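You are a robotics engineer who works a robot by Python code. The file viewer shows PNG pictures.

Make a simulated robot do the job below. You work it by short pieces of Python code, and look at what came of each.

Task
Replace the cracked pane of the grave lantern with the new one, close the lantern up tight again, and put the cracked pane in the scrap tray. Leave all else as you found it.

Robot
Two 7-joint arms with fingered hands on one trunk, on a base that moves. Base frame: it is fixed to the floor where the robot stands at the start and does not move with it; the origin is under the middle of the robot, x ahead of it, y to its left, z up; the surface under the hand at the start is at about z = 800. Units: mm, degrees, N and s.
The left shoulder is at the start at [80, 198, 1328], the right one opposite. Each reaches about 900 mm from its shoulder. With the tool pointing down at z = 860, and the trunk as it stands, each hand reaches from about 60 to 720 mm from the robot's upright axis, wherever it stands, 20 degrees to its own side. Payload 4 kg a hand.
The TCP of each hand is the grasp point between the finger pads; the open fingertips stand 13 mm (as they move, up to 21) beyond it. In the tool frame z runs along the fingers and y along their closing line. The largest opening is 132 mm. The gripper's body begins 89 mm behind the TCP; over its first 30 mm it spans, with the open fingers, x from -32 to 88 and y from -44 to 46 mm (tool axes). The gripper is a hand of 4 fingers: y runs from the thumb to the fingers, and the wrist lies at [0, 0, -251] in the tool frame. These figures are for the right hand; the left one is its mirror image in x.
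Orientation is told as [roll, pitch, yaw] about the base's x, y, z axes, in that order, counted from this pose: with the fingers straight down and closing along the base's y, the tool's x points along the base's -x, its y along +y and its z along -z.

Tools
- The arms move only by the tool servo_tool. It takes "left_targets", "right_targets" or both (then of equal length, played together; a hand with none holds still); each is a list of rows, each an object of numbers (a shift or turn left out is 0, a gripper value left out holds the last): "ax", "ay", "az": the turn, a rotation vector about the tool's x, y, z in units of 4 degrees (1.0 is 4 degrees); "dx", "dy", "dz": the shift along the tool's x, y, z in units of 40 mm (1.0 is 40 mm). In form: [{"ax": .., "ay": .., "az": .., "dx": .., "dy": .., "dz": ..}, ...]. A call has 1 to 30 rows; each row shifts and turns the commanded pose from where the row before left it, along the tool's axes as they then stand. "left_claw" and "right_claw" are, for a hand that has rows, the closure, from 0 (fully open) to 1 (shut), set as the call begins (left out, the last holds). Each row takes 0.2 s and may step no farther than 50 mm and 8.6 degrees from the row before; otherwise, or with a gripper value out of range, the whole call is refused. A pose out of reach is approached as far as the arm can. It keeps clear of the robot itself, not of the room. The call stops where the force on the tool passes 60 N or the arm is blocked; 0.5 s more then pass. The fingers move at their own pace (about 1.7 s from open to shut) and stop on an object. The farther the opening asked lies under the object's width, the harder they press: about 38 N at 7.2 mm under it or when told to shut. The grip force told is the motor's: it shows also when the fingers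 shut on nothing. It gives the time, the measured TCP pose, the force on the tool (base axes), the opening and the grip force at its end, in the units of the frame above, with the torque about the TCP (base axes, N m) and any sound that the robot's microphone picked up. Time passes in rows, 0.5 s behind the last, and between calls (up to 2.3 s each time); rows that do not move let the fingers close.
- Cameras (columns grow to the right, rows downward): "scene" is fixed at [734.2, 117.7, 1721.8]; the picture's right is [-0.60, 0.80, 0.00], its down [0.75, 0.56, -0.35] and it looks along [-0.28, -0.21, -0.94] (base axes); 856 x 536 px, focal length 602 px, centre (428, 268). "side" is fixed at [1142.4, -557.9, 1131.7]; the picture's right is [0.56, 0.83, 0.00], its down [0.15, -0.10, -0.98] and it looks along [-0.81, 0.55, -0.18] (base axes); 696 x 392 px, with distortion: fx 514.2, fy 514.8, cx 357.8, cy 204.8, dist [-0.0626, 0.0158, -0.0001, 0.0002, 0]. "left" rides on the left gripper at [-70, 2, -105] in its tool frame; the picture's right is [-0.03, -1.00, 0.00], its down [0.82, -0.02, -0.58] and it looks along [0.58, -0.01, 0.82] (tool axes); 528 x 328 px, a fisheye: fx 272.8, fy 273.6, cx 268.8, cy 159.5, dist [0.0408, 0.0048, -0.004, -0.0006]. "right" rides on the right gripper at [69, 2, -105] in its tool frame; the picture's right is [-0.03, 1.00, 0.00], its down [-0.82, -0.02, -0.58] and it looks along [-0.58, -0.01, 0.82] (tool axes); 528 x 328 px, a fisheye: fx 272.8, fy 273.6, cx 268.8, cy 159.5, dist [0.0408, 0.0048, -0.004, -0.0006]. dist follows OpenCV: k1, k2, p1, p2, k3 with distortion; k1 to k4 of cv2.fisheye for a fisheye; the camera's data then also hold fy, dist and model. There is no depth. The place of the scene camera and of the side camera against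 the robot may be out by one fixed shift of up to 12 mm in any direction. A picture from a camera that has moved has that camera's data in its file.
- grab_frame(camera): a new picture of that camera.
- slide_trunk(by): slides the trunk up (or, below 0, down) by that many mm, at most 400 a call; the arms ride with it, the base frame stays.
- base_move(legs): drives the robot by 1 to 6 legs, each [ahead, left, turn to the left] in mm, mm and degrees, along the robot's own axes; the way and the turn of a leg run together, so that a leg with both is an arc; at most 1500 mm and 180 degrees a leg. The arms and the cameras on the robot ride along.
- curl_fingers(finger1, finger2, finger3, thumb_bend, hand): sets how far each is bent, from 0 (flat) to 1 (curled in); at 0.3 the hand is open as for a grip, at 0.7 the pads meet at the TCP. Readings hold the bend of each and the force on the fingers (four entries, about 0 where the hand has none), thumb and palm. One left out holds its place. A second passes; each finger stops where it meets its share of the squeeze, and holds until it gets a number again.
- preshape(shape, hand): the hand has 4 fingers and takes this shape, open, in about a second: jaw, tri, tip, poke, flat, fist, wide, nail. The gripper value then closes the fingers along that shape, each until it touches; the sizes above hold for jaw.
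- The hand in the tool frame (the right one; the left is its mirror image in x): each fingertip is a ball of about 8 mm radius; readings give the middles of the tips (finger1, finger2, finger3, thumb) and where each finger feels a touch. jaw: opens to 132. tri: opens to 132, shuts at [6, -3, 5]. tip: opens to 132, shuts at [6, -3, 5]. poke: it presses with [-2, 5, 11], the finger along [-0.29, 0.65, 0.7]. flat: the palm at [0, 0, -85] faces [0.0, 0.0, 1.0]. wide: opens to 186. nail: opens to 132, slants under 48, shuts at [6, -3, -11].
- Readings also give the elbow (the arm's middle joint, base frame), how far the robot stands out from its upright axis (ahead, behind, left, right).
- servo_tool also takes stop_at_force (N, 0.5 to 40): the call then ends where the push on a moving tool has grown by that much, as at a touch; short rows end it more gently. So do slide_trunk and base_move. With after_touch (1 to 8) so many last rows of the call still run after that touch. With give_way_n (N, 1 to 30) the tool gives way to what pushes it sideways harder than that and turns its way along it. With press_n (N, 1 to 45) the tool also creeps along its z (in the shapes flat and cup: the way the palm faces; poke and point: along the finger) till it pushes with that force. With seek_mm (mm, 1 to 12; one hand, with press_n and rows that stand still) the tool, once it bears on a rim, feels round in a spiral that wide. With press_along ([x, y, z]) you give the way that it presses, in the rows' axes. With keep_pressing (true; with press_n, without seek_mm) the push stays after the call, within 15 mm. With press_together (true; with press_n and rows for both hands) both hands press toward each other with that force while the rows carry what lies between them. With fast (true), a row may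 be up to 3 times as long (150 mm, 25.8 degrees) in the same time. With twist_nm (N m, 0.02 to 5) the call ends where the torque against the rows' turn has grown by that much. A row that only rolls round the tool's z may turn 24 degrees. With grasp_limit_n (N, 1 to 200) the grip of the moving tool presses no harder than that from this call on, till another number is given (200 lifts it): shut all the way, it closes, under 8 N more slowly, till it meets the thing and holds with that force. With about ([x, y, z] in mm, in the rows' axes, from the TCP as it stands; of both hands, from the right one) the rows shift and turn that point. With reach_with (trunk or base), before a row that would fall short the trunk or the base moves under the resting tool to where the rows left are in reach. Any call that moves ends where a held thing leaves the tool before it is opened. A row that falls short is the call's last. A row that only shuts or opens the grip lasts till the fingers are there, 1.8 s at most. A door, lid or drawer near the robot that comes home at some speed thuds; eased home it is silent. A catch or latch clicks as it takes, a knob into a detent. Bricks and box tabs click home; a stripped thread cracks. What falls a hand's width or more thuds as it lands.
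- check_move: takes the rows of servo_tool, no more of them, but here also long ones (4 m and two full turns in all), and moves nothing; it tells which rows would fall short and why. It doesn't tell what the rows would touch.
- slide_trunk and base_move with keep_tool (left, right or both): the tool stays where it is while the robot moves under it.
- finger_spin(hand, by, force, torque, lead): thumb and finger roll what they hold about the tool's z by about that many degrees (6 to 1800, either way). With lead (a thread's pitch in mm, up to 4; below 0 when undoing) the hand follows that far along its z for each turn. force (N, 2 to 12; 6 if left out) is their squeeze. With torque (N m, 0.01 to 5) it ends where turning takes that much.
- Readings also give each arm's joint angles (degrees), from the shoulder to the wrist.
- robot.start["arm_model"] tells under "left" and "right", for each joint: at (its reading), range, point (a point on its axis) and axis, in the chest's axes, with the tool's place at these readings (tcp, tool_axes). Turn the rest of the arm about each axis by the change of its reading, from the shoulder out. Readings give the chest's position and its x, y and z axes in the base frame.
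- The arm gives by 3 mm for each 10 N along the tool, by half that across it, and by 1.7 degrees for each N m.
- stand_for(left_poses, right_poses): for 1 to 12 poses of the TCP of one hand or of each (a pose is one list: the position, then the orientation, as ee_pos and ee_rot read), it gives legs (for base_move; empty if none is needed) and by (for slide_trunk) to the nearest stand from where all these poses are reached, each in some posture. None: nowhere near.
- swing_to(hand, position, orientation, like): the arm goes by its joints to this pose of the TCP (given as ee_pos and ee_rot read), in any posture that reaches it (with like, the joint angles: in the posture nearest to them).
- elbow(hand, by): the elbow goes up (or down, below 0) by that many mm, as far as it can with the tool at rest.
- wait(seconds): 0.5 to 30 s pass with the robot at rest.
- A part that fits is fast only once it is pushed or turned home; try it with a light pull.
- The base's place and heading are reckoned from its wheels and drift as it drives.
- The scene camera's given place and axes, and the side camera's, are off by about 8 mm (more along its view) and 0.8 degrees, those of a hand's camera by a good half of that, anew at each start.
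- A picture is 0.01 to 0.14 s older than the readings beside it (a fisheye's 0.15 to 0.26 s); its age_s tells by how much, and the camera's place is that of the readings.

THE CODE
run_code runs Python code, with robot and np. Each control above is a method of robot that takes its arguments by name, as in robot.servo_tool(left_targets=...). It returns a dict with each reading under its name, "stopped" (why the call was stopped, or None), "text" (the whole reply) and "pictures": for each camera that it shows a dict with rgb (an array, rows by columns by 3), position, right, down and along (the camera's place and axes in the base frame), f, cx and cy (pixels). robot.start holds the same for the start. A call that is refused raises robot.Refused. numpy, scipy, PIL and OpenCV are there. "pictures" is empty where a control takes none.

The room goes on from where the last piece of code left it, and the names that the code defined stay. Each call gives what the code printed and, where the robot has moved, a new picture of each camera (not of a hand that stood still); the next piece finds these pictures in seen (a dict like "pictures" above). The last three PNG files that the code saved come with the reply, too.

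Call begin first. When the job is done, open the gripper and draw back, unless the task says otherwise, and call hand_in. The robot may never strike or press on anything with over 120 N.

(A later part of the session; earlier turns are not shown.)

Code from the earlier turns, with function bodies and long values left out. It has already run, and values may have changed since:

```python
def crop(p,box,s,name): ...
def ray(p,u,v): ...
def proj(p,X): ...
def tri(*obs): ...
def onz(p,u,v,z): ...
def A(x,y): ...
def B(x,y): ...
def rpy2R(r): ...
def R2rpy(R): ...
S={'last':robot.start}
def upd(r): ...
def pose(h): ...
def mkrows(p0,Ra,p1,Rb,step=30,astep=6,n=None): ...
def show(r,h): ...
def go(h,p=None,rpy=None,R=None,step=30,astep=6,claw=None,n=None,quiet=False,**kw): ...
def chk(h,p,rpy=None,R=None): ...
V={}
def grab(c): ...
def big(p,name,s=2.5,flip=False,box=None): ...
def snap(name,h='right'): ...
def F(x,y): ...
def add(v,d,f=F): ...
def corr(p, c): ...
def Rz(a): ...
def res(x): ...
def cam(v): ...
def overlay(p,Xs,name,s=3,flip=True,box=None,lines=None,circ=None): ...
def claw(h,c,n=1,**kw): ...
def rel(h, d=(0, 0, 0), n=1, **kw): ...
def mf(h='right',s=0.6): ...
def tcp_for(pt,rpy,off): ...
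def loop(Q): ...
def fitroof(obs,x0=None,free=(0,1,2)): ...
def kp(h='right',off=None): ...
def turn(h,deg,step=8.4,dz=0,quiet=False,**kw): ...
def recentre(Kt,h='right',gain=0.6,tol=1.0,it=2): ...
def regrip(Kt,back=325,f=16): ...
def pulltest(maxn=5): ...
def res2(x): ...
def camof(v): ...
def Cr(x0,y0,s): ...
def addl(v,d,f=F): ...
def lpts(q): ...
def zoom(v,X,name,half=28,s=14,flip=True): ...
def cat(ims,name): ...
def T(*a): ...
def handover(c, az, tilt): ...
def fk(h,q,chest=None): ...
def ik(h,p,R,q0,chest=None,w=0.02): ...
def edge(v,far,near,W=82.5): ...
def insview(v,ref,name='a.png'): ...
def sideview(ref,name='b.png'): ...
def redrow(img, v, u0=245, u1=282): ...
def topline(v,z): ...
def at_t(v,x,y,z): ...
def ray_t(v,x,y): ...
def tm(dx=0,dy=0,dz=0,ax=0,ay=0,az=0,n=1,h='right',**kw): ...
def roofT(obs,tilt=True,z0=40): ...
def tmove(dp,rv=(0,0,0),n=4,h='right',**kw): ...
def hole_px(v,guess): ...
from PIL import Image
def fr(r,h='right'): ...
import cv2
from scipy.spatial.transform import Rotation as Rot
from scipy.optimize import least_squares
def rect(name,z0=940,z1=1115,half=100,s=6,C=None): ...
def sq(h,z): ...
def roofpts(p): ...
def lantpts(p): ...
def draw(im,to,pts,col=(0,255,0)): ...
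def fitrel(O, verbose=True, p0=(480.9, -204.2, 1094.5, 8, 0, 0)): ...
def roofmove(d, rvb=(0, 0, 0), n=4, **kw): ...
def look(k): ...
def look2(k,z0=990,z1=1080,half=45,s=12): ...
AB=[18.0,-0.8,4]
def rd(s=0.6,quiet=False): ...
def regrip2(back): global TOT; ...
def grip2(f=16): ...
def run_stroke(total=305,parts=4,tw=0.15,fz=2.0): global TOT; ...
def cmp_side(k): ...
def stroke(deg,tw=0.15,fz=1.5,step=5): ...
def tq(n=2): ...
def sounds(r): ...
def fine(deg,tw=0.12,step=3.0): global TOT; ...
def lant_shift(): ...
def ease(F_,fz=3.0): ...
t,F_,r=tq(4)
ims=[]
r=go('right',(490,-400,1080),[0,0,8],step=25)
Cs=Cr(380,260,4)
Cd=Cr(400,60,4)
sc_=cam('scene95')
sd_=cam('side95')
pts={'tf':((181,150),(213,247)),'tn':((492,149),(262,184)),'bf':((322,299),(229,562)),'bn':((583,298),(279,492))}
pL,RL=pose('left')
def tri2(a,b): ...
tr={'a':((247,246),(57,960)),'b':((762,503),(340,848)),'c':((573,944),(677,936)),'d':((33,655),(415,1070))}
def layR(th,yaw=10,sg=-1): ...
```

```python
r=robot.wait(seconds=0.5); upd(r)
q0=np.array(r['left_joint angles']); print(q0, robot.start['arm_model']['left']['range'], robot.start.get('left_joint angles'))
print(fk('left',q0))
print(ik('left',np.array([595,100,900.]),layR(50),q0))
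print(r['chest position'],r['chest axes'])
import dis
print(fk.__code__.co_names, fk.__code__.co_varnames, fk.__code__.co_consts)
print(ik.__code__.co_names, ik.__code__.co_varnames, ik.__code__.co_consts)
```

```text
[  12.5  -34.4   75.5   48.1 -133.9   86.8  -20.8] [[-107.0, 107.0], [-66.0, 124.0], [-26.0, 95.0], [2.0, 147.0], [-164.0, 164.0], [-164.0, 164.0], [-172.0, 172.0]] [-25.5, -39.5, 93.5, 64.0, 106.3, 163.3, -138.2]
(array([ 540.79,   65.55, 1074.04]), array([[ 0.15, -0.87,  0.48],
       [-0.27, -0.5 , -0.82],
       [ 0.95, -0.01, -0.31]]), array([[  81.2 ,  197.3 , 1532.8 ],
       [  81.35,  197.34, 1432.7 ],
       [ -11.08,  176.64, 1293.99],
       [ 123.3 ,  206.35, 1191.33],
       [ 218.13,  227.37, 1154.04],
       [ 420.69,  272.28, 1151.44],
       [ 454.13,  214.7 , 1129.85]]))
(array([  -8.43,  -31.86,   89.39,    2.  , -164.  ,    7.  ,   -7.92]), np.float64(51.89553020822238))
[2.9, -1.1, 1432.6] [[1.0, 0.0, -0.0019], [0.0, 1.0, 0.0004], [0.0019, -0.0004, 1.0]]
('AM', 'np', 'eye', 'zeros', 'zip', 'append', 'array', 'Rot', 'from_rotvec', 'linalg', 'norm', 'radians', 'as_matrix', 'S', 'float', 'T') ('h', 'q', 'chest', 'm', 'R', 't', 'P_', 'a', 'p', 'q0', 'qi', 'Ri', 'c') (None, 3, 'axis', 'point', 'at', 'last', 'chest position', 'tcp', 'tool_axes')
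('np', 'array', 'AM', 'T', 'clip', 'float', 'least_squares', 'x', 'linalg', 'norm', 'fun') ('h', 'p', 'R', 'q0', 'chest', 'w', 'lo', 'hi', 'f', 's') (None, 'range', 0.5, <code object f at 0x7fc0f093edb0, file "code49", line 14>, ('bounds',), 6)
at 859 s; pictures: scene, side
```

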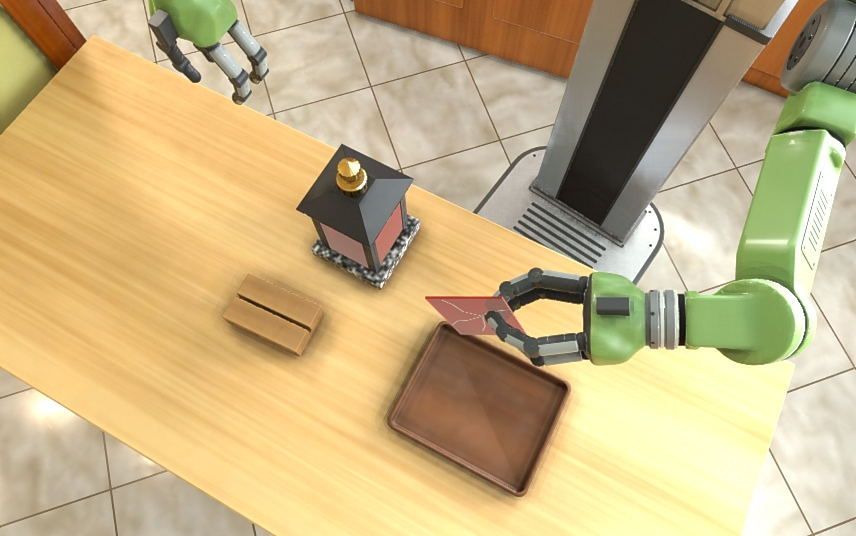

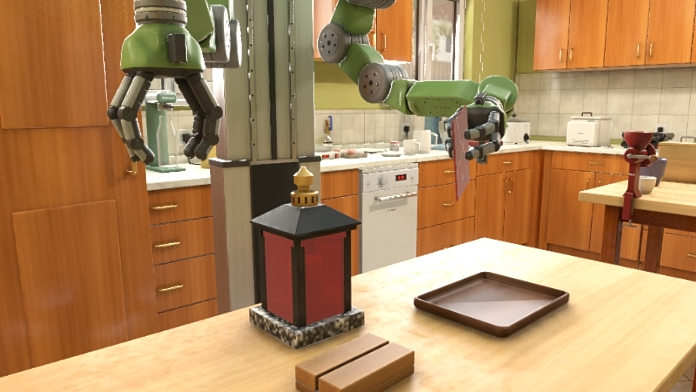

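```python
RG=np.array(robot.start['arm_model']['left']['range'])
TC=np.array([589,100.])
def path_poses(yaw,sg,half):
    d=np.array([np.cos(np.radians(yaw)),np.sin(np.radians(yaw)),0]); far=np.r_[TC,803]+d*(half-15)
    R=layR(50,yaw,sg); p1=far-R@np.array([-3.5,0,65.5])
    return [(p1+[0,0,60],R),(p1,R),(far-d*70+[0,0,16],layR(40,yaw,sg)),(far-d*100+[0,0,18],layR(5,yaw,sg))]
def ikm(p,R,q0,chest):
    mid=RG.mean(1); hw=(RG[:,1]-RG[:,0])/2
    def f(q):
        pp,RR,_=fk('left',q,chest)
        return np.r_[pp-p,200*Rot.from_matrix(RR.T@R).as_rotvec(),0.02*(q-q0),1.5*((q-mid)/hw)**3]
    s=least_squares(f,np.clip(q0,RG[:,0]+.6,RG[:,1]-.6),bounds=(RG[:,0]+.5,RG[:,1]-.5),max_nfev=60)
    return s.x,np.linalg.norm(s.fun[:6])
seeds={'cur':q0,'plus':np.array([0,-25,75,55,120,120,-100.]),'neg6':np.array([10,-30,75,55,40,-90,150.])}
for cz in [1250,1330]:
  for yaw,half in [(9.6,77),(-80.4,99),(99.6,99)]:
    for sg in [-1,1]:
      for sn,sd0 in seeds.items():
        q=sd0.copy(); out=[]; ok=True
        for p,R in path_poses(yaw,sg,half):
            q,e=ikm(p,R,q,np.array([2.9,-1.1,cz]))
            if e>2: ok=False;break
            out.append(q.round(0))
        if ok:
            m=min(np.min(np.minimum(o-RG[:,0],RG[:,1]-o)) for o in out)
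            print(cz,yaw,sg,sn,'margin',m,out[0],out[1],out[3],'elbow',fk('left',out[1],np.array([2.9,-1.1,cz]))[2][3].round(0))
```

```text
1250 9.6 -1 plus margin 29.0 [-22. -20.  52.  83. 131.  85.   5.] [-22. -18.  44.  81. 133.  75.  13.] [-13.  -0.  57.  50. 132. 128. -23.] elbow [132. 177. 955.]
1250 9.6 1 cur margin 12.0 [-21. -36.  83.  58.  -6. -72.  54.] [-21. -30.  67.  63.  -9. -67.  55.] [ -13.   -4.   69.   37.   39. -120.   64.] elbow [125. 181. 992.]
1250 9.6 1 neg6 margin 29.0 [-21. -27.  65.  73.  -2. -80.  53.] [-21. -25.  56.  73.  -7. -71.  54.] [ -13.   -4.   66.   40.   40. -122.   65.] elbow [125. 180. 973.]
1250 -80.4 -1 neg6 margin 24.0 [   7.    2.   66.   32.   89. -116.  137.] [   7.    4.   56.   33.   85. -109.  129.] [  -7.   10.   60.   30.   46. -121.  148.] elbow [ 255.  218. 1030.]
1250 99.6 -1 plus margin 5.0 [-25.  46.  19.  26.  65. 159.  43.] [-25.  57.  -1.  25.  84. 140.  67.] [-15.  27.  22.  57. 122. 139.  59.] elbow [ 354.   70. 1095.]
1250 99.6 -1 neg6 margin 3.0 [-25.  47.  31.   5.  80. 144.  62.] [-25.  56.   3.  20.  86. 138.  69.] [-15.  27.  24.  55. 123. 138.  60.] elbow [ 355.   70. 1101.]
1250 99.6 1 plus margin 10.0 [ -26.   43.   33.   12.   74.  151. -126.] [ -26.   50.    9.   22.   83.  142. -114.] [ -15.   25.   28.   52.  124.  137. -119.] elbow [ 343.   70. 1087.]
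1330 9.6 -1 plus margin 22.0 [-22. -20.  46.  76. 133.  70.  17.] [-22. -17.  39.  71. 133.  60.  25.] [-13.   2.  45.  49. 142. 112. -14.] elbow [ 126.  179. 1027.]
1330 9.6 1 cur margin 15.0 [-21. -36.  80.  46. -15. -57.  57.] [-21. -28.  65.  48. -20. -52.  60.] [ -13.   -2.   61.   31.   30. -103.   55.] elbow [ 129.  179. 1069.]
1330 9.6 1 neg6 margin 34.0 [-21. -28.  61.  64. -10. -65.  55.] [-21. -23.  52.  61. -16. -56.  57.] [ -13.   -1.   57.   36.   31. -106.   57.] elbow [ 126.  180. 1046.]
1330 -80.4 -1 neg6 margin 31.0 [   7.    5.   52.   33.   84. -107.  126.] [   7.   11.   38.   33.   81. -100.  116.] [  -7.   14.   43.   34.   40. -108.  141.] elbow [ 263.  219. 1083.]
at 859 s; pictures: none, as the robot has not moved
```

```python
chest=np.array([2.9,-1.1,1432.6])
PC=np.array([[65,0,66],[65,0,-17],[-72,0,66],[-72,0,-17.]])
for nm,sg,seed in [('A',-1,[-22,-20,46,76,133,70,17]),('B',1,[-21,-28,61,64,-10,-65,55])]:
  for P in [(600,150,1080),(600,200,1120)]:
    R=layR(50,9.6,sg)
    q1,e=ikm(np.array(P,float),R,np.array(seed,float),chest); print(nm,P,q1.round(0),round(e,2),np.round(R2rpy(R),1))
    for s_ in np.linspace(0,1,9):
        p,RR,J=fk('left',q0+(q1-q0)*s_,chest); C=PC@RR.T+p
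        print('   ',p.round(0),'z',RR[:,2].round(2),'pane min',C.min(0).round(0),'elbow',J[3].round(0))
```

```text
A (600, 150, 1080) [-14. -23.  51.  86. 138.  81.  -0.] 0.01 [-50.    0.   99.6]
    [ 541.   66. 1074.] z [ 0.48 -0.82 -0.31] pane min [522.  -6. 985.] elbow [ 123.  206. 1191.]
    [ 536.   37. 1228.] z [ 0.44 -0.86  0.26] pane min [ 527.  -42. 1155.] elbow [ 124.  204. 1185.]
    [ 507.   84. 1360.] z [ 0.3  -0.6   0.74] pane min [ 502.  -12. 1302.] elbow [ 125.  202. 1179.]
    [ 478.  185. 1430.] z [ 0.18 -0.11  0.98] pane min [ 466.  106. 1406.] elbow [ 126.  199. 1173.]
    [ 471.  298. 1421.] z [0.15 0.42 0.9 ] pane min [ 445.  231. 1377.] elbow [ 126.  197. 1168.]
    [ 495.  374. 1344.] z [0.26 0.8  0.54] pane min [ 455.  334. 1284.] elbow [ 126.  194. 1162.]
    [ 542.  377. 1232.] z [0.47 0.88 0.05] pane min [ 495.  346. 1179.] elbow [ 126.  192. 1157.]
    [ 587.  295. 1131.] z [ 0.67  0.63 -0.39] pane min [ 545.  235. 1072.] elbow [ 126.  189. 1152.]
    [ 600.  150. 1080.] z [ 0.76  0.13 -0.64] pane min [ 575.   84. 1038.] elbow [ 126.  186. 1147.]
A (600, 200, 1120) [ -5. -23.  54.  90. 143.  86. -12.] 0.02 [-50.    0.   99.6]
    [ 541.   66. 1074.] z [ 0.48 -0.82 -0.31] pane min [522.  -6. 985.] elbow [ 123.  206. 1191.]
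    [ 536.   45. 1238.] z [ 0.44 -0.85  0.28] pane min [ 528.  -33. 1165.] elbow [ 125.  205. 1186.]
    [ 501.  103. 1378.] z [ 0.28 -0.57  0.77] pane min [ 491.    9. 1320.] elbow [ 126.  203. 1181.]
    [ 459.  216. 1450.] z [ 0.11 -0.07  0.99] pane min [ 456.  140. 1428.] elbow [ 127.  202. 1176.]
    [ 440.  340. 1438.] z [0.03 0.48 0.88] pane min [ 423.  271. 1392.] elbow [ 128.  200. 1171.]
    [ 459.  424. 1356.] z [0.12 0.87 0.49] pane min [ 425.  381. 1295.] elbow [ 129.  198. 1166.]
    [ 511.  429. 1245.] z [ 0.34  0.94 -0.02] pane min [ 466.  399. 1191.] elbow [ 130.  196. 1162.]
    [ 569.  346. 1153.] z [ 0.6   0.66 -0.45] pane min [ 527.  287. 1091.] elbow [ 131.  195. 1157.]
    [ 600.  200. 1120.] z [ 0.76  0.13 -0.64] pane min [ 575.  134. 1078.] elbow [ 132.  193. 1153.]
B (600, 150, 1080) [-14. -30.  63.  77.   2. -76.  45.] 0.01 [ 50.    0.  -80.4]
    [ 541.   66. 1074.] z [ 0.48 -0.82 -0.31] pane min [522.  -6. 985.] elbow [ 123.  206. 1191.]
    [ 597.   71. 1135.] z [ 0.68 -0.73 -0.11] pane min [ 580.   17. 1057.] elbow [ 124.  204. 1188.]
    [ 637.   95. 1195.] z [ 0.83 -0.55  0.09] pane min [ 622.   48. 1123.] elbow [ 124.  202. 1185.]
    [ 662.  133. 1237.] z [ 0.92 -0.32  0.21] pane min [ 642.   83. 1167.] elbow [ 123.  199. 1182.]
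    [ 675.  174. 1249.] z [ 0.97 -0.08  0.21] pane min [ 651.  123. 1190.] elbow [ 123.  197. 1179.]
    [ 676.  203. 1228.] z [0.99 0.11 0.08] pane min [ 650.  143. 1186.] elbow [ 123.  194. 1175.]
    [ 666.  210. 1184.] z [ 0.97  0.22 -0.14] pane min [ 640.  139. 1150.] elbow [ 122.  192. 1172.]
    [ 642.  190. 1130.] z [ 0.89  0.21 -0.4 ] pane min [ 615.  116. 1093.] elbow [ 122.  190. 1169.]
    [ 600.  150. 1080.] z [ 0.76  0.13 -0.64] pane min [ 576.   77. 1038.] elbow [ 121.  188. 1167.]
B (600, 200, 1120) [ -5. -30.  65.  82.  11. -82.  37.] 0.01 [ 50.    0.  -80.4]
    [ 541.   66. 1074.] z [ 0.48 -0.82 -0.31] pane min [522.  -6. 985.] elbow [ 123.  206. 1191.]
    [ 602.   82. 1147.] z [ 0.7  -0.71 -0.08] pane min [ 587.   29. 1069.] elbow [ 124.  205. 1189.]
    [ 643.  120. 1217.] z [ 0.85 -0.5   0.13] pane min [ 624.   77. 1144.] elbow [ 124.  203. 1186.]
    [ 665.  173. 1266.] z [ 0.94 -0.24  0.26] pane min [ 639.  130. 1196.] elbow [ 124.  202. 1184.]
    [ 672.  227. 1280.] z [0.97 0.03 0.25] pane min [ 642.  183. 1221.] elbow [ 125.  200. 1181.]
    [ 670.  264. 1260.] z [0.97 0.23 0.1 ] pane min [ 637.  204. 1217.] elbow [ 125.  198. 1179.]
    [ 659.  271. 1215.] z [ 0.94  0.31 -0.14] pane min [ 627.  201. 1181.] elbow [ 125.  197. 1176.]
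    [ 637.  247. 1163.] z [ 0.87  0.26 -0.41] pane min [ 608.  173. 1126.] elbow [ 125.  195. 1174.]
    [ 600.  200. 1120.] z [ 0.76  0.13 -0.64] pane min [ 576.  127. 1078.] elbow [ 125.  193. 1172.]
at 859 s; pictures: none, as the robot has not moved
```

```python
r=go('right',(480,-430,1130),[0,0,8],step=25)
r=robot.swing_to(hand='left',position=[600,160,1090],orientation=[50,0,-80.4],like=[-12,-28,62,78,3,-77,44]); upd(r); show(r,'left')
print(r['left_joint angles'],r['left_elbow'],r['chest position']); fr(r,'left')
snap('l96','left'); big(V['l96'],'/tmp/a.png',3,True)
```

```text
right t 859.5 pos [479.3, -428.3, 1129.2] rot [0.0, 0.1, 8.0] F [0.8, -0.2, 0.5] T [-0.01, 0.01, 0.02] w 52.1 gf 0.1 stop None
Traceback (most recent call last):
  File "code132", line 2, in <module>
    r=robot.swing_to(hand='left',position=[600,160,1090],orientation=[50,0,-80.4],like=[-12,-28,62,78,3,-77,44]); upd(r); show(r,'left')
Refused: it found no way there; nothing moved
at 860 s; pictures: scene, right, side
```

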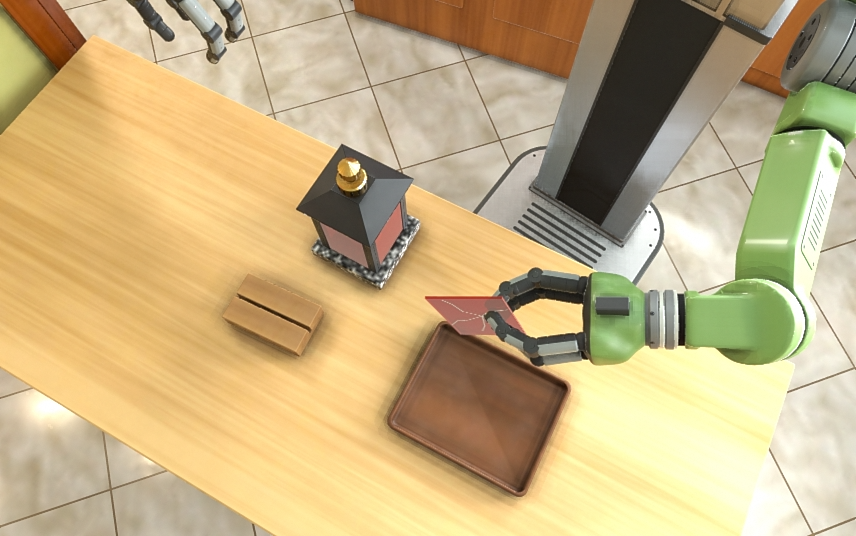

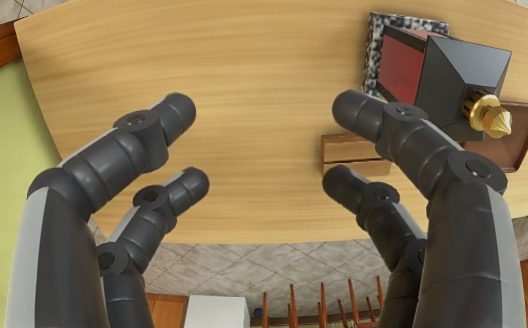

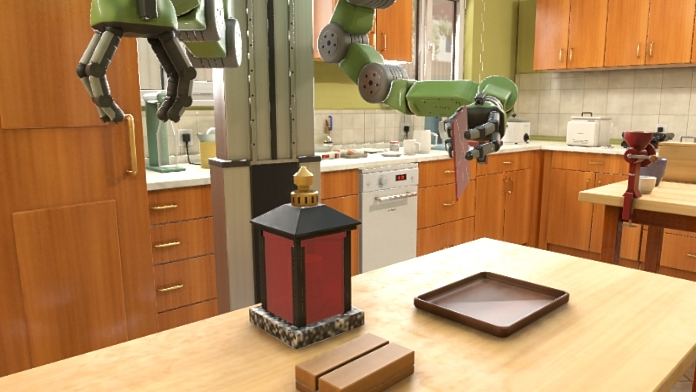

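```python
def swing_q(q):
    q=np.array(q,float); ch=np.array(S['last']['chest position']) if 'last' in S else chest
    p,RR,J=fk('left',q,ch); rpy=R2rpy(RR)
    print('try',q,p.round(0),np.round(rpy,0),'elbow',J[3].round(0))
    try:
        r=robot.swing_to(hand='left',position=[float(x) for x in p],orientation=[float(x) for x in rpy],like=[float(x) for x in q]); upd(r); show(r,'left'); print(r['left_joint angles'],r['left_elbow'],r['left_finger forces']); return r
    except robot.Refused as e:
        print('refused',e); return None
r=swing_q([12,-22,65,52,-70,10,10])
```

```text
try [ 12. -22.  65.  52. -70.  10.  10.] [ 706.  294. 1206.] [105.  55. -74.] elbow [ 158.  213. 1179.]
left t 862.6 pos [707.4, 293.8, 1210.7] rot [104.5, 55.0, -74.2] F [1.1, -0.5, -0.7] T [0.0, -0.02, 0.0] w 0.0 gf 16.0 stop None
[12.0, -23.8, 69.4, 49.5, -70.2, 10.1, 10.4] [157.8, 213.1, 1184.8] [14.8, 13.0, 13.1, 0.0, 15.2, 0.0]
at 863 s; pictures: scene, left, side
```

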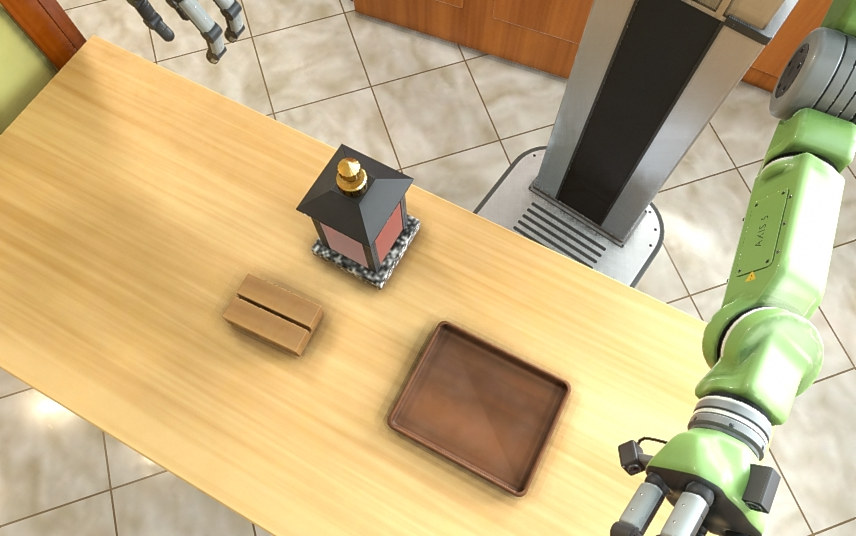

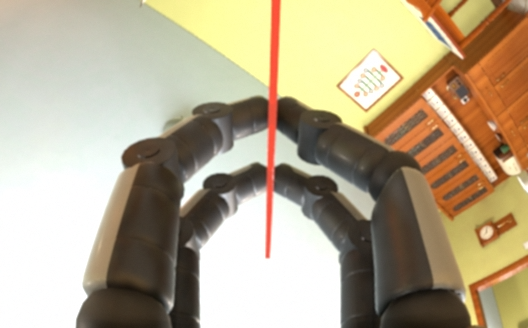

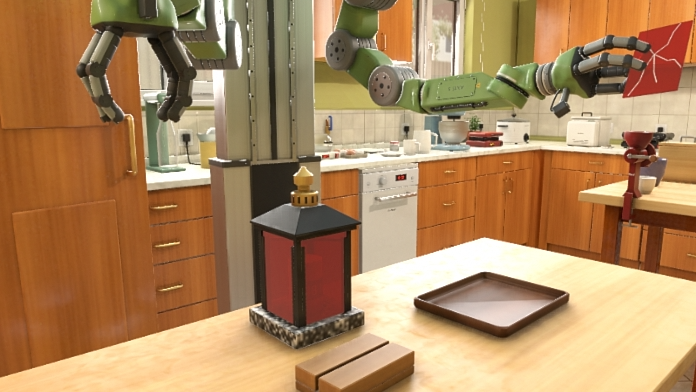

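```python
ch=np.array(r['chest position'])
q1,e=ikm(np.array([630,190,1060.]),layR(50,9.6,1),np.array([-5,-15,55,65,-5,-65,45.]),ch); print(q1.round(0),e)
r=swing_q(q1.round(1))
if r is not None:
    for p,R in path_poses(9.6,1,77): print(p.round(0))
```

```text
[ -6. -23.  57.  74.   6. -72.  37.] 0.004683874240622874
try [ -6.4 -22.5  57.1  74.4   5.9 -71.6  37.2] [ 630.  189. 1060.] [ 50.  -0. -80.] elbow [ 142.  191. 1156.]
left t 865.3 pos [629.7, 189.5, 1062.9] rot [50.0, -0.2, -80.4] F [-0.5, 0.3, -1.3] T [0.0, 0.0, 0.0] w 0.0 gf 16.1 stop None
[-6.3, -39.1, 94.3, 44.9, 1.0, -60.8, 36.4] [131.8, 190.6, 1206.4] [14.7, 12.8, 13.0, 0.0, 15.1, 0.0]
[600. 105. 905.]
[600. 105. 845.]
[581.  99. 819.]
[552.  94. 821.]
at 865 s; pictures: scene, left, side
```

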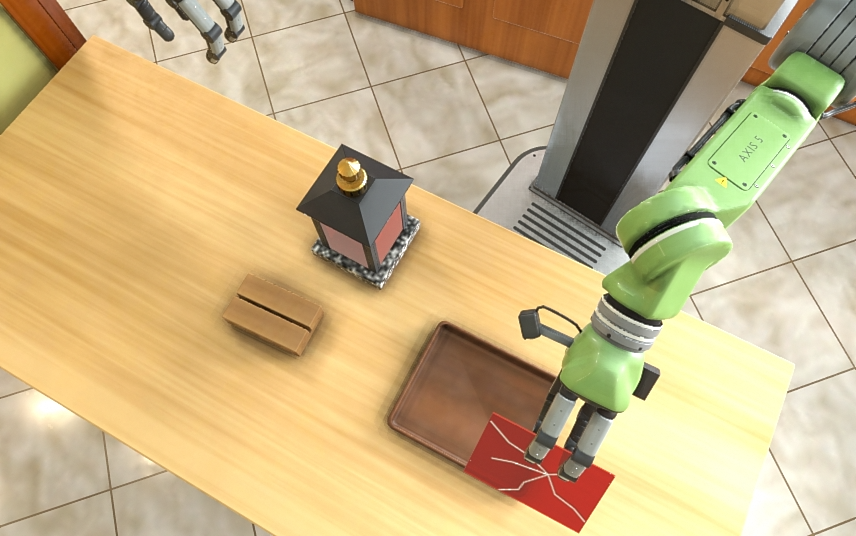

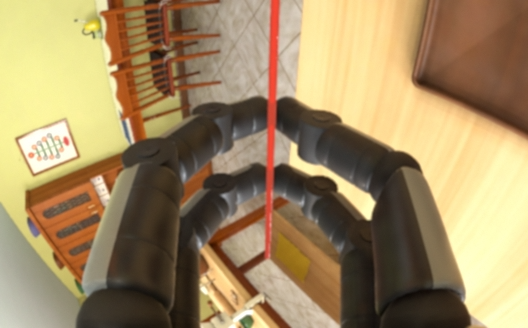

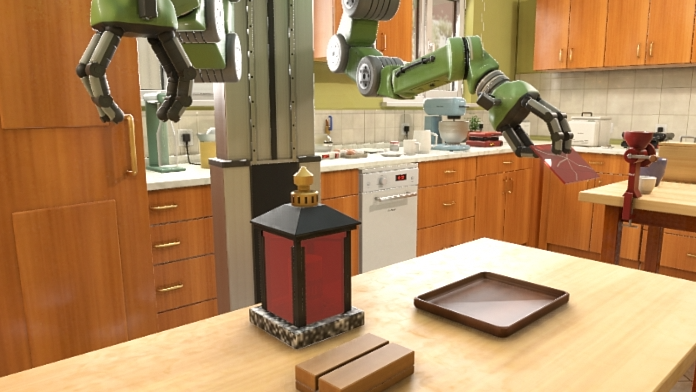

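```python
r=robot.slide_trunk(by=-110); upd(r); show(r,'left'); print(r['chest position'])
print(chk('left',(598,105,880),R=layR(50,9.6,1)))
r=go('left',(598,105,925),R=layR(50,9.6,1),step=15)
if not r['stopped']: r=go('left',(598,105,880),R=layR(50,9.6,1),step=8,stop_at_force=4)
print(r['left_joint angles'],r['left_elbow'],r['chest position'])
def look3(k):
    snap('l%d'%k,'left'); V['side%d'%k]=grab('side'); V['scene%d'%k]=grab('scene')
    crop(V['scene%d'%k],(370,290,610,510),5,'/tmp/a.png')
    crop(V['side%d'%k],(400,200,590,345),7,'/tmp/b.png')
    a=V['l%d'%k]['rgb']; Image.fromarray(cv2.resize(np.rot90(a,-1).copy(),None,fx=2.5,fy=2.5,interpolation=cv2.INTER_CUBIC)).save('/tmp/c.png')
look3(97)
for p,R in path_poses(9.6,1,77)[1:]: print(chk('left',p,R=R))
```

```text
left t 867.1 pos [629.4, 189.6, 954.8] rot [50.2, -0.1, -80.5] F [-0.1, 0.3, -0.3] T [-0.03, 0.04, 0.0] w 0.0 gf 16.1 stop None
[1.6, -1.5, 1294.8]
every row is in reach
left fingertips at the last pose, as now bent (base frame): [[609.0, 88.0, 881.0], [604.0, 124.0, 880.0], [595.0, 122.0, 871.0], [601.0, 87.0, 871.0]]
left t 869.0 pos [599.9, 104.4, 924.7] rot [50.2, 0.2, -80.3] F [0.3, 0.4, -0.9] T [0.0, 0.02, -0.01] w 0.0 gf 16.0 stop None
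left t 871.5 pos [596.6, 104.2, 877.8] rot [49.5, -0.2, -80.4] F [0.1, -0.1, -0.8] T [-0.01, -0.01, 0.03] w 0.0 gf 15.8 stop None
[-20.8, -36.2, 79.1, 52.3, -11.6, -62.4, 55.7] [119.1, 182.0, 1049.3] [3.0, -0.9, 1284.9]
every row is in reach
left fingertips at the last pose, as now bent (base frame): [[611.0, 89.0, 849.0], [606.0, 125.0, 848.0], [597.0, 124.0, 839.0], [603.0, 88.0, 839.0]]
every row is in reach
left fingertips at the last pose, as now bent (base frame): [[592.0, 83.0, 821.0], [587.0, 118.0, 820.0], [577.0, 116.0, 813.0], [583.0, 81.0, 813.0]]
every row is in reach
left fingertips at the last pose, as now bent (base frame): [[562.0, 78.0, 818.0], [556.0, 113.0, 817.0], [544.0, 111.0, 817.0], [550.0, 75.0, 817.0]]
at 872 s; pictures: scene, right, left, side, a.png, b.png, c.png
```

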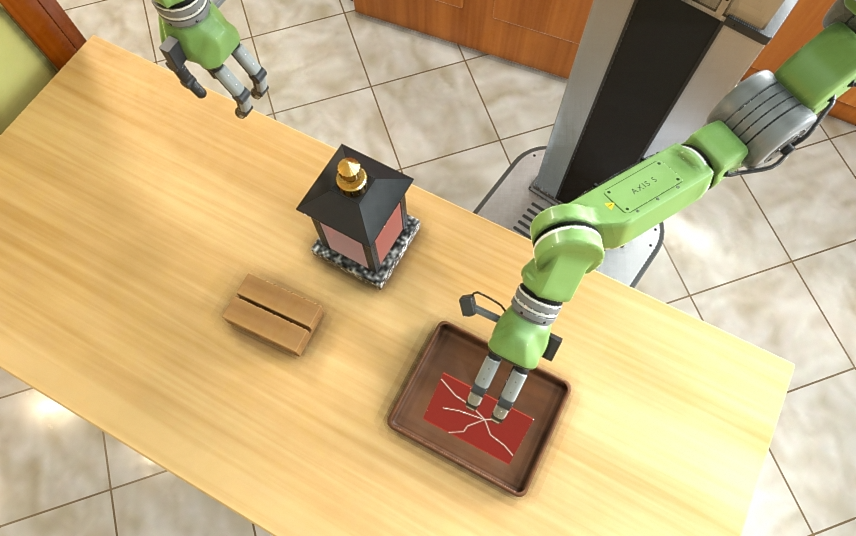

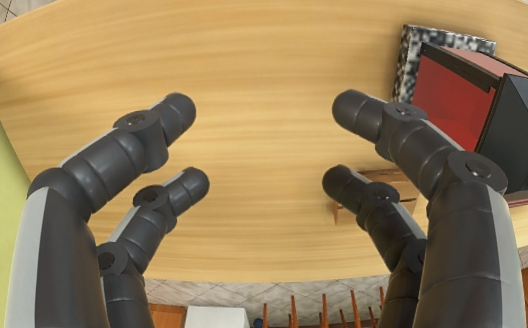

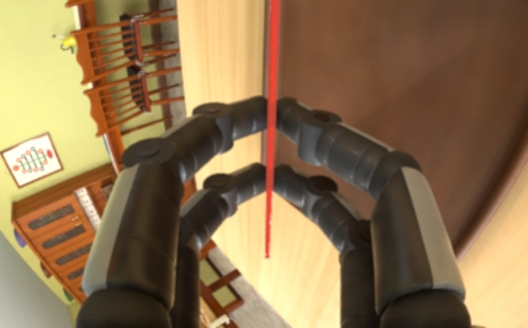

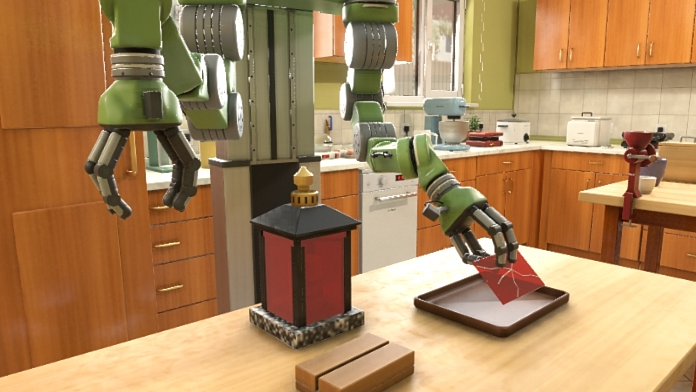

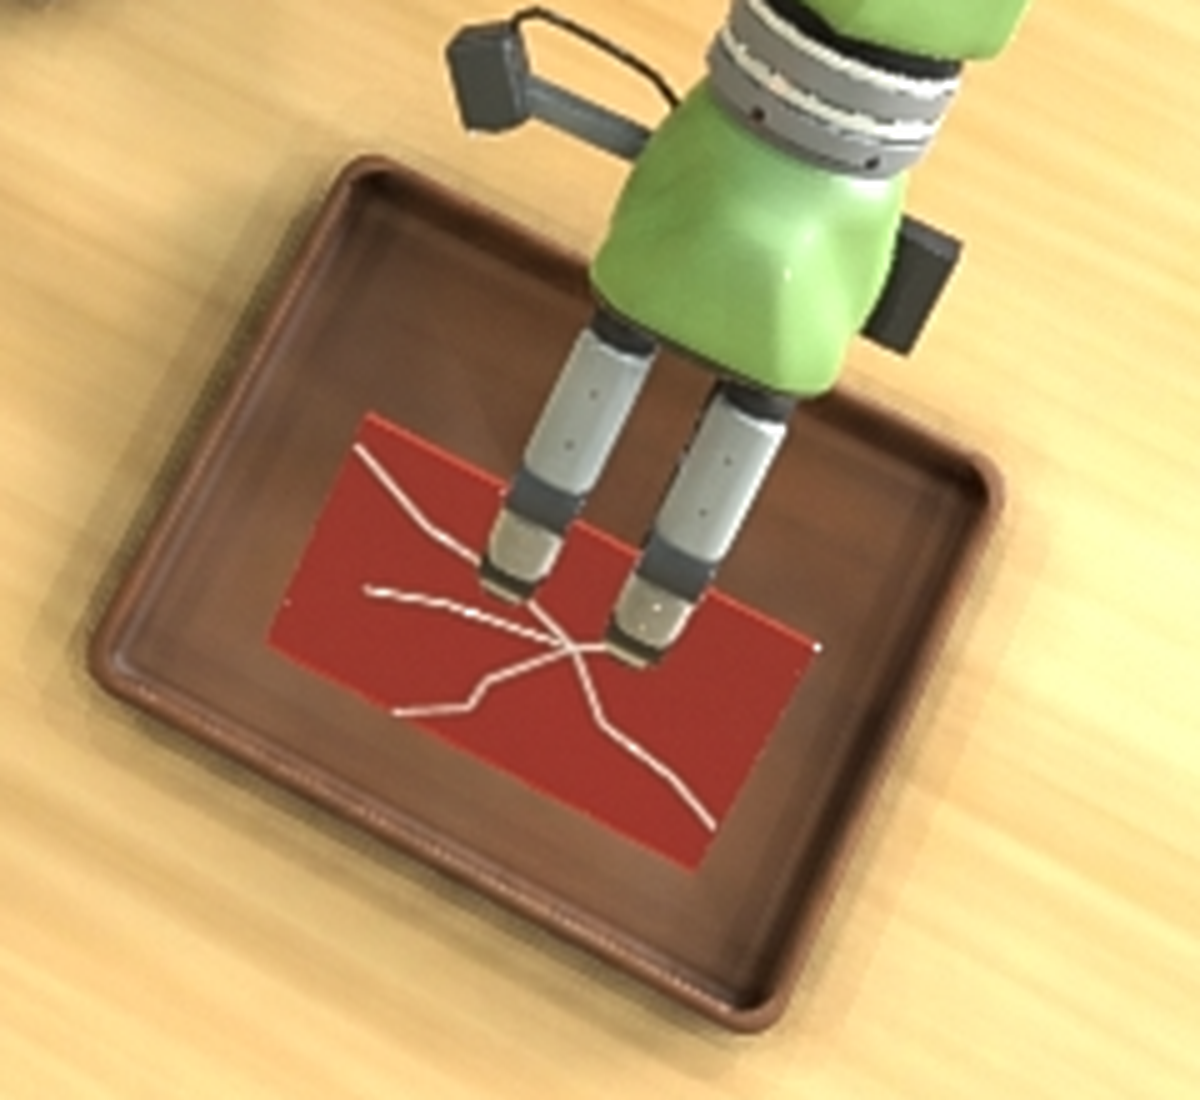

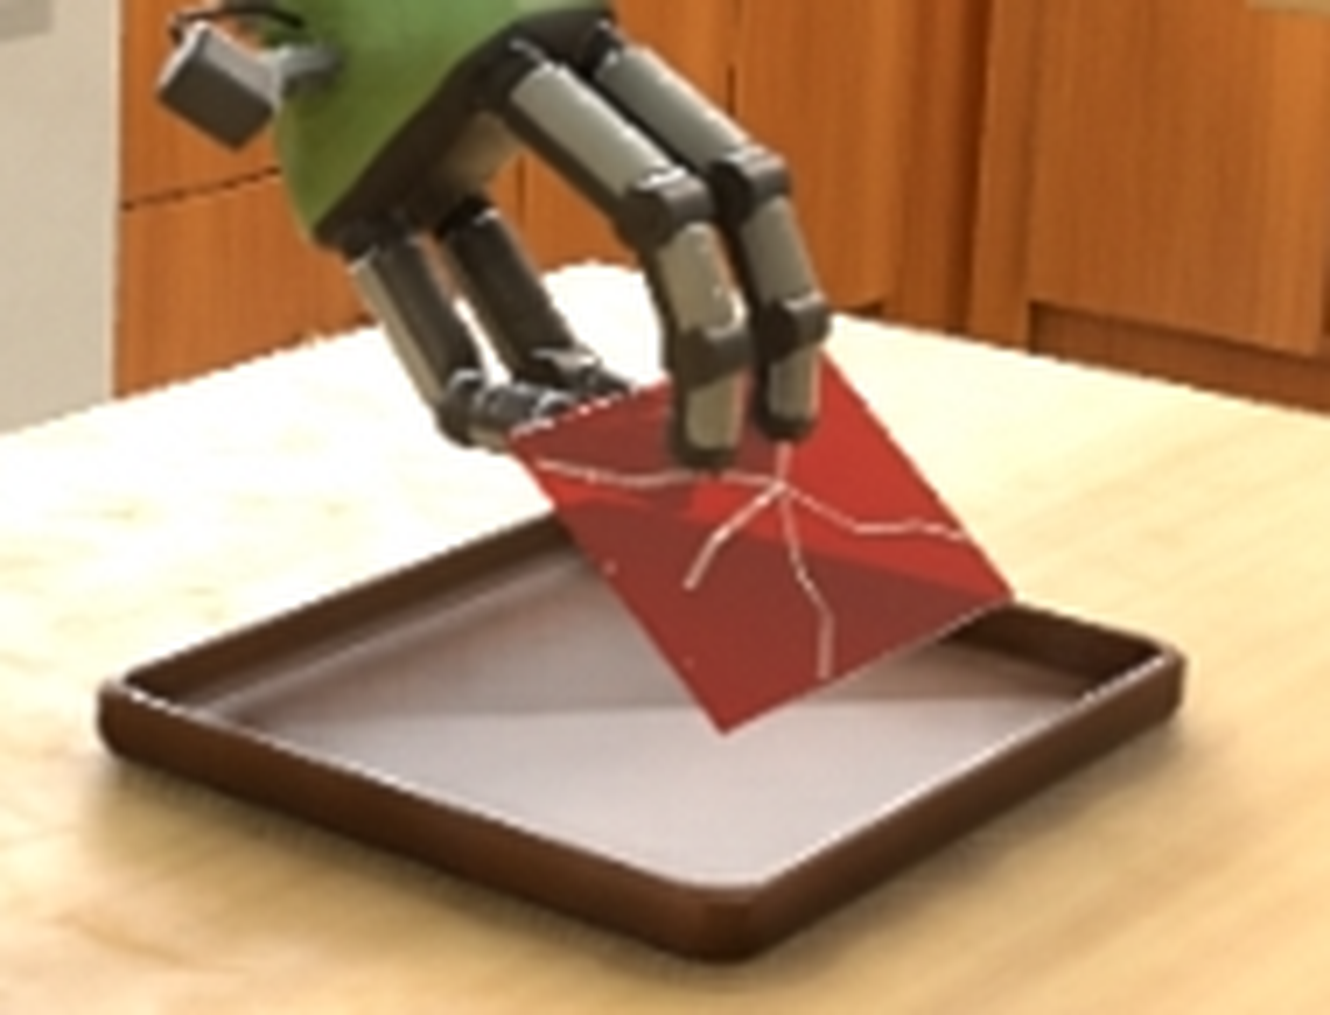

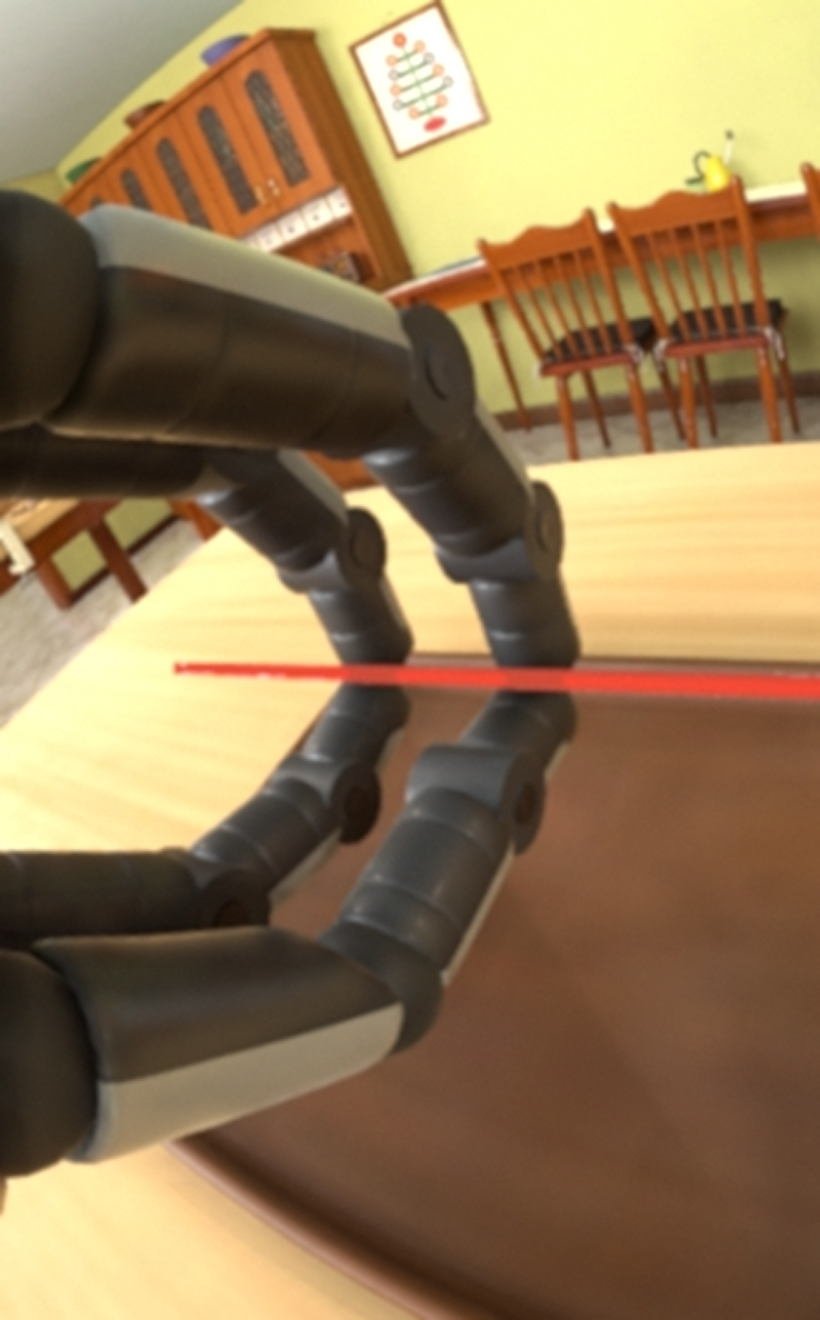

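```python
Cs=Cr(370,290,5); Cd=Cr(400,200,7); sc_=cam('scene97'); sd_=cam('side97'); pL,RL=pose('left')
d_=np.array([np.cos(np.radians(9.6)),np.sin(np.radians(9.6)),0]); w_=np.array([-d_[1],d_[0],0])
for k,(a,b) in {'f1':((268,645),(724,736)),'f2':((695,872),(1014,596)),'n1':((370,412),(508,437))}.items():
    X,e=tri2(Cs(*a),Cd(*b)); print(k,X.round(1),round(e,1),(RL.T@(X-pL)).round(1),'tray',round((X[:2]-TC)@d_[:2],1),round((X[:2]-TC)@w_[:2],1))
r=rel('left',(0,0,-22),n=6,stop_at_force=4)
r=robot.wait(seconds=0.6); upd(r); print(r['left_ee_pos'],r['left_mean force'])
for i in range(9):
    r=rel('left',(0,0,-2),n=2)
    r=robot.wait(seconds=0.6); upd(r); print(r['left_ee_pos'],r['left_mean force'],r['left_wrist_torque'],r['left_finger forces'])
    if r['left_mean force'][2]>-0.15: break
look3(98)
```

```text
f1 [658.2  45.9 833.6] 2.9 [-67.8  -0.5  67.7] tray 59.2 -64.9
f2 [635.4 180.3 833. ] 3.1 [68.5 -0.8 67.9] tray 59.1 71.4
n1 [596.7  35.6 889.6] 1.1 [-67.8   1.7 -16.1] tray -3.1 -64.8
left t 873.6 pos [597.8, 104.5, 857.1] rot [49.5, -0.1, -80.4] F [0.8, -0.5, -1.3] T [0.01, 0.05, 0.01] w 0.0 gf 15.7 stop None
[597.4, 104.1, 857.2] [0.18, -0.13, -0.67]
left t 874.7 pos [597.9, 104.0, 852.5] rot [49.5, -0.1, -80.4] F [0.7, 0.5, -0.5] T [-0.01, 0.02, -0.01] w 0.0 gf 16.3 stop None
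[597.8, 104.0, 852.5] [-0.15, 0.6, -0.69] [-0.03, 0.03, -0.03] [14.7, 12.8, 12.9, 0.1, 15.1, 0.0]
left t 876.0 pos [595.8, 105.1, 851.6] rot [49.5, -0.1, -80.4] F [0.9, 0.7, -1.2] T [0.02, 0.01, 0.0] w 0.0 gf 16.1 stop None
[595.9, 105.0, 851.8] [-0.09, 0.18, -0.64] [0.0, -0.01, 0.01] [14.7, 12.8, 13.0, 0.0, 15.0, 0.0]
left t 877.5 pos [596.1, 105.1, 850.1] rot [49.5, -0.1, -80.4] F [-0.1, 0.3, 0.2] T [0.03, 0.01, 0.01] w 0.0 gf 16.1 stop None
[596.1, 105.1, 850.1] [-0.1, 0.21, -0.51] [0.06, 0.02, -0.01] [14.5, 13.6, 12.9, 0.0, 15.1, 0.0]
left t 879.3 pos [597.1, 103.0, 847.6] rot [49.6, 0.0, -80.4] F [-0.6, -0.8, 1.2] T [0.09, -0.01, -0.01] w 0.0 gf 15.9 stop None
[597.0, 103.1, 847.5] [-0.76, -0.03, 0.79] [0.1, -0.04, 0.02] [14.4, 14.5, 13.3, 0.0, 15.3, 0.0]
at 880 s; pictures: scene, left, side, a.png, b.png, c.png
```

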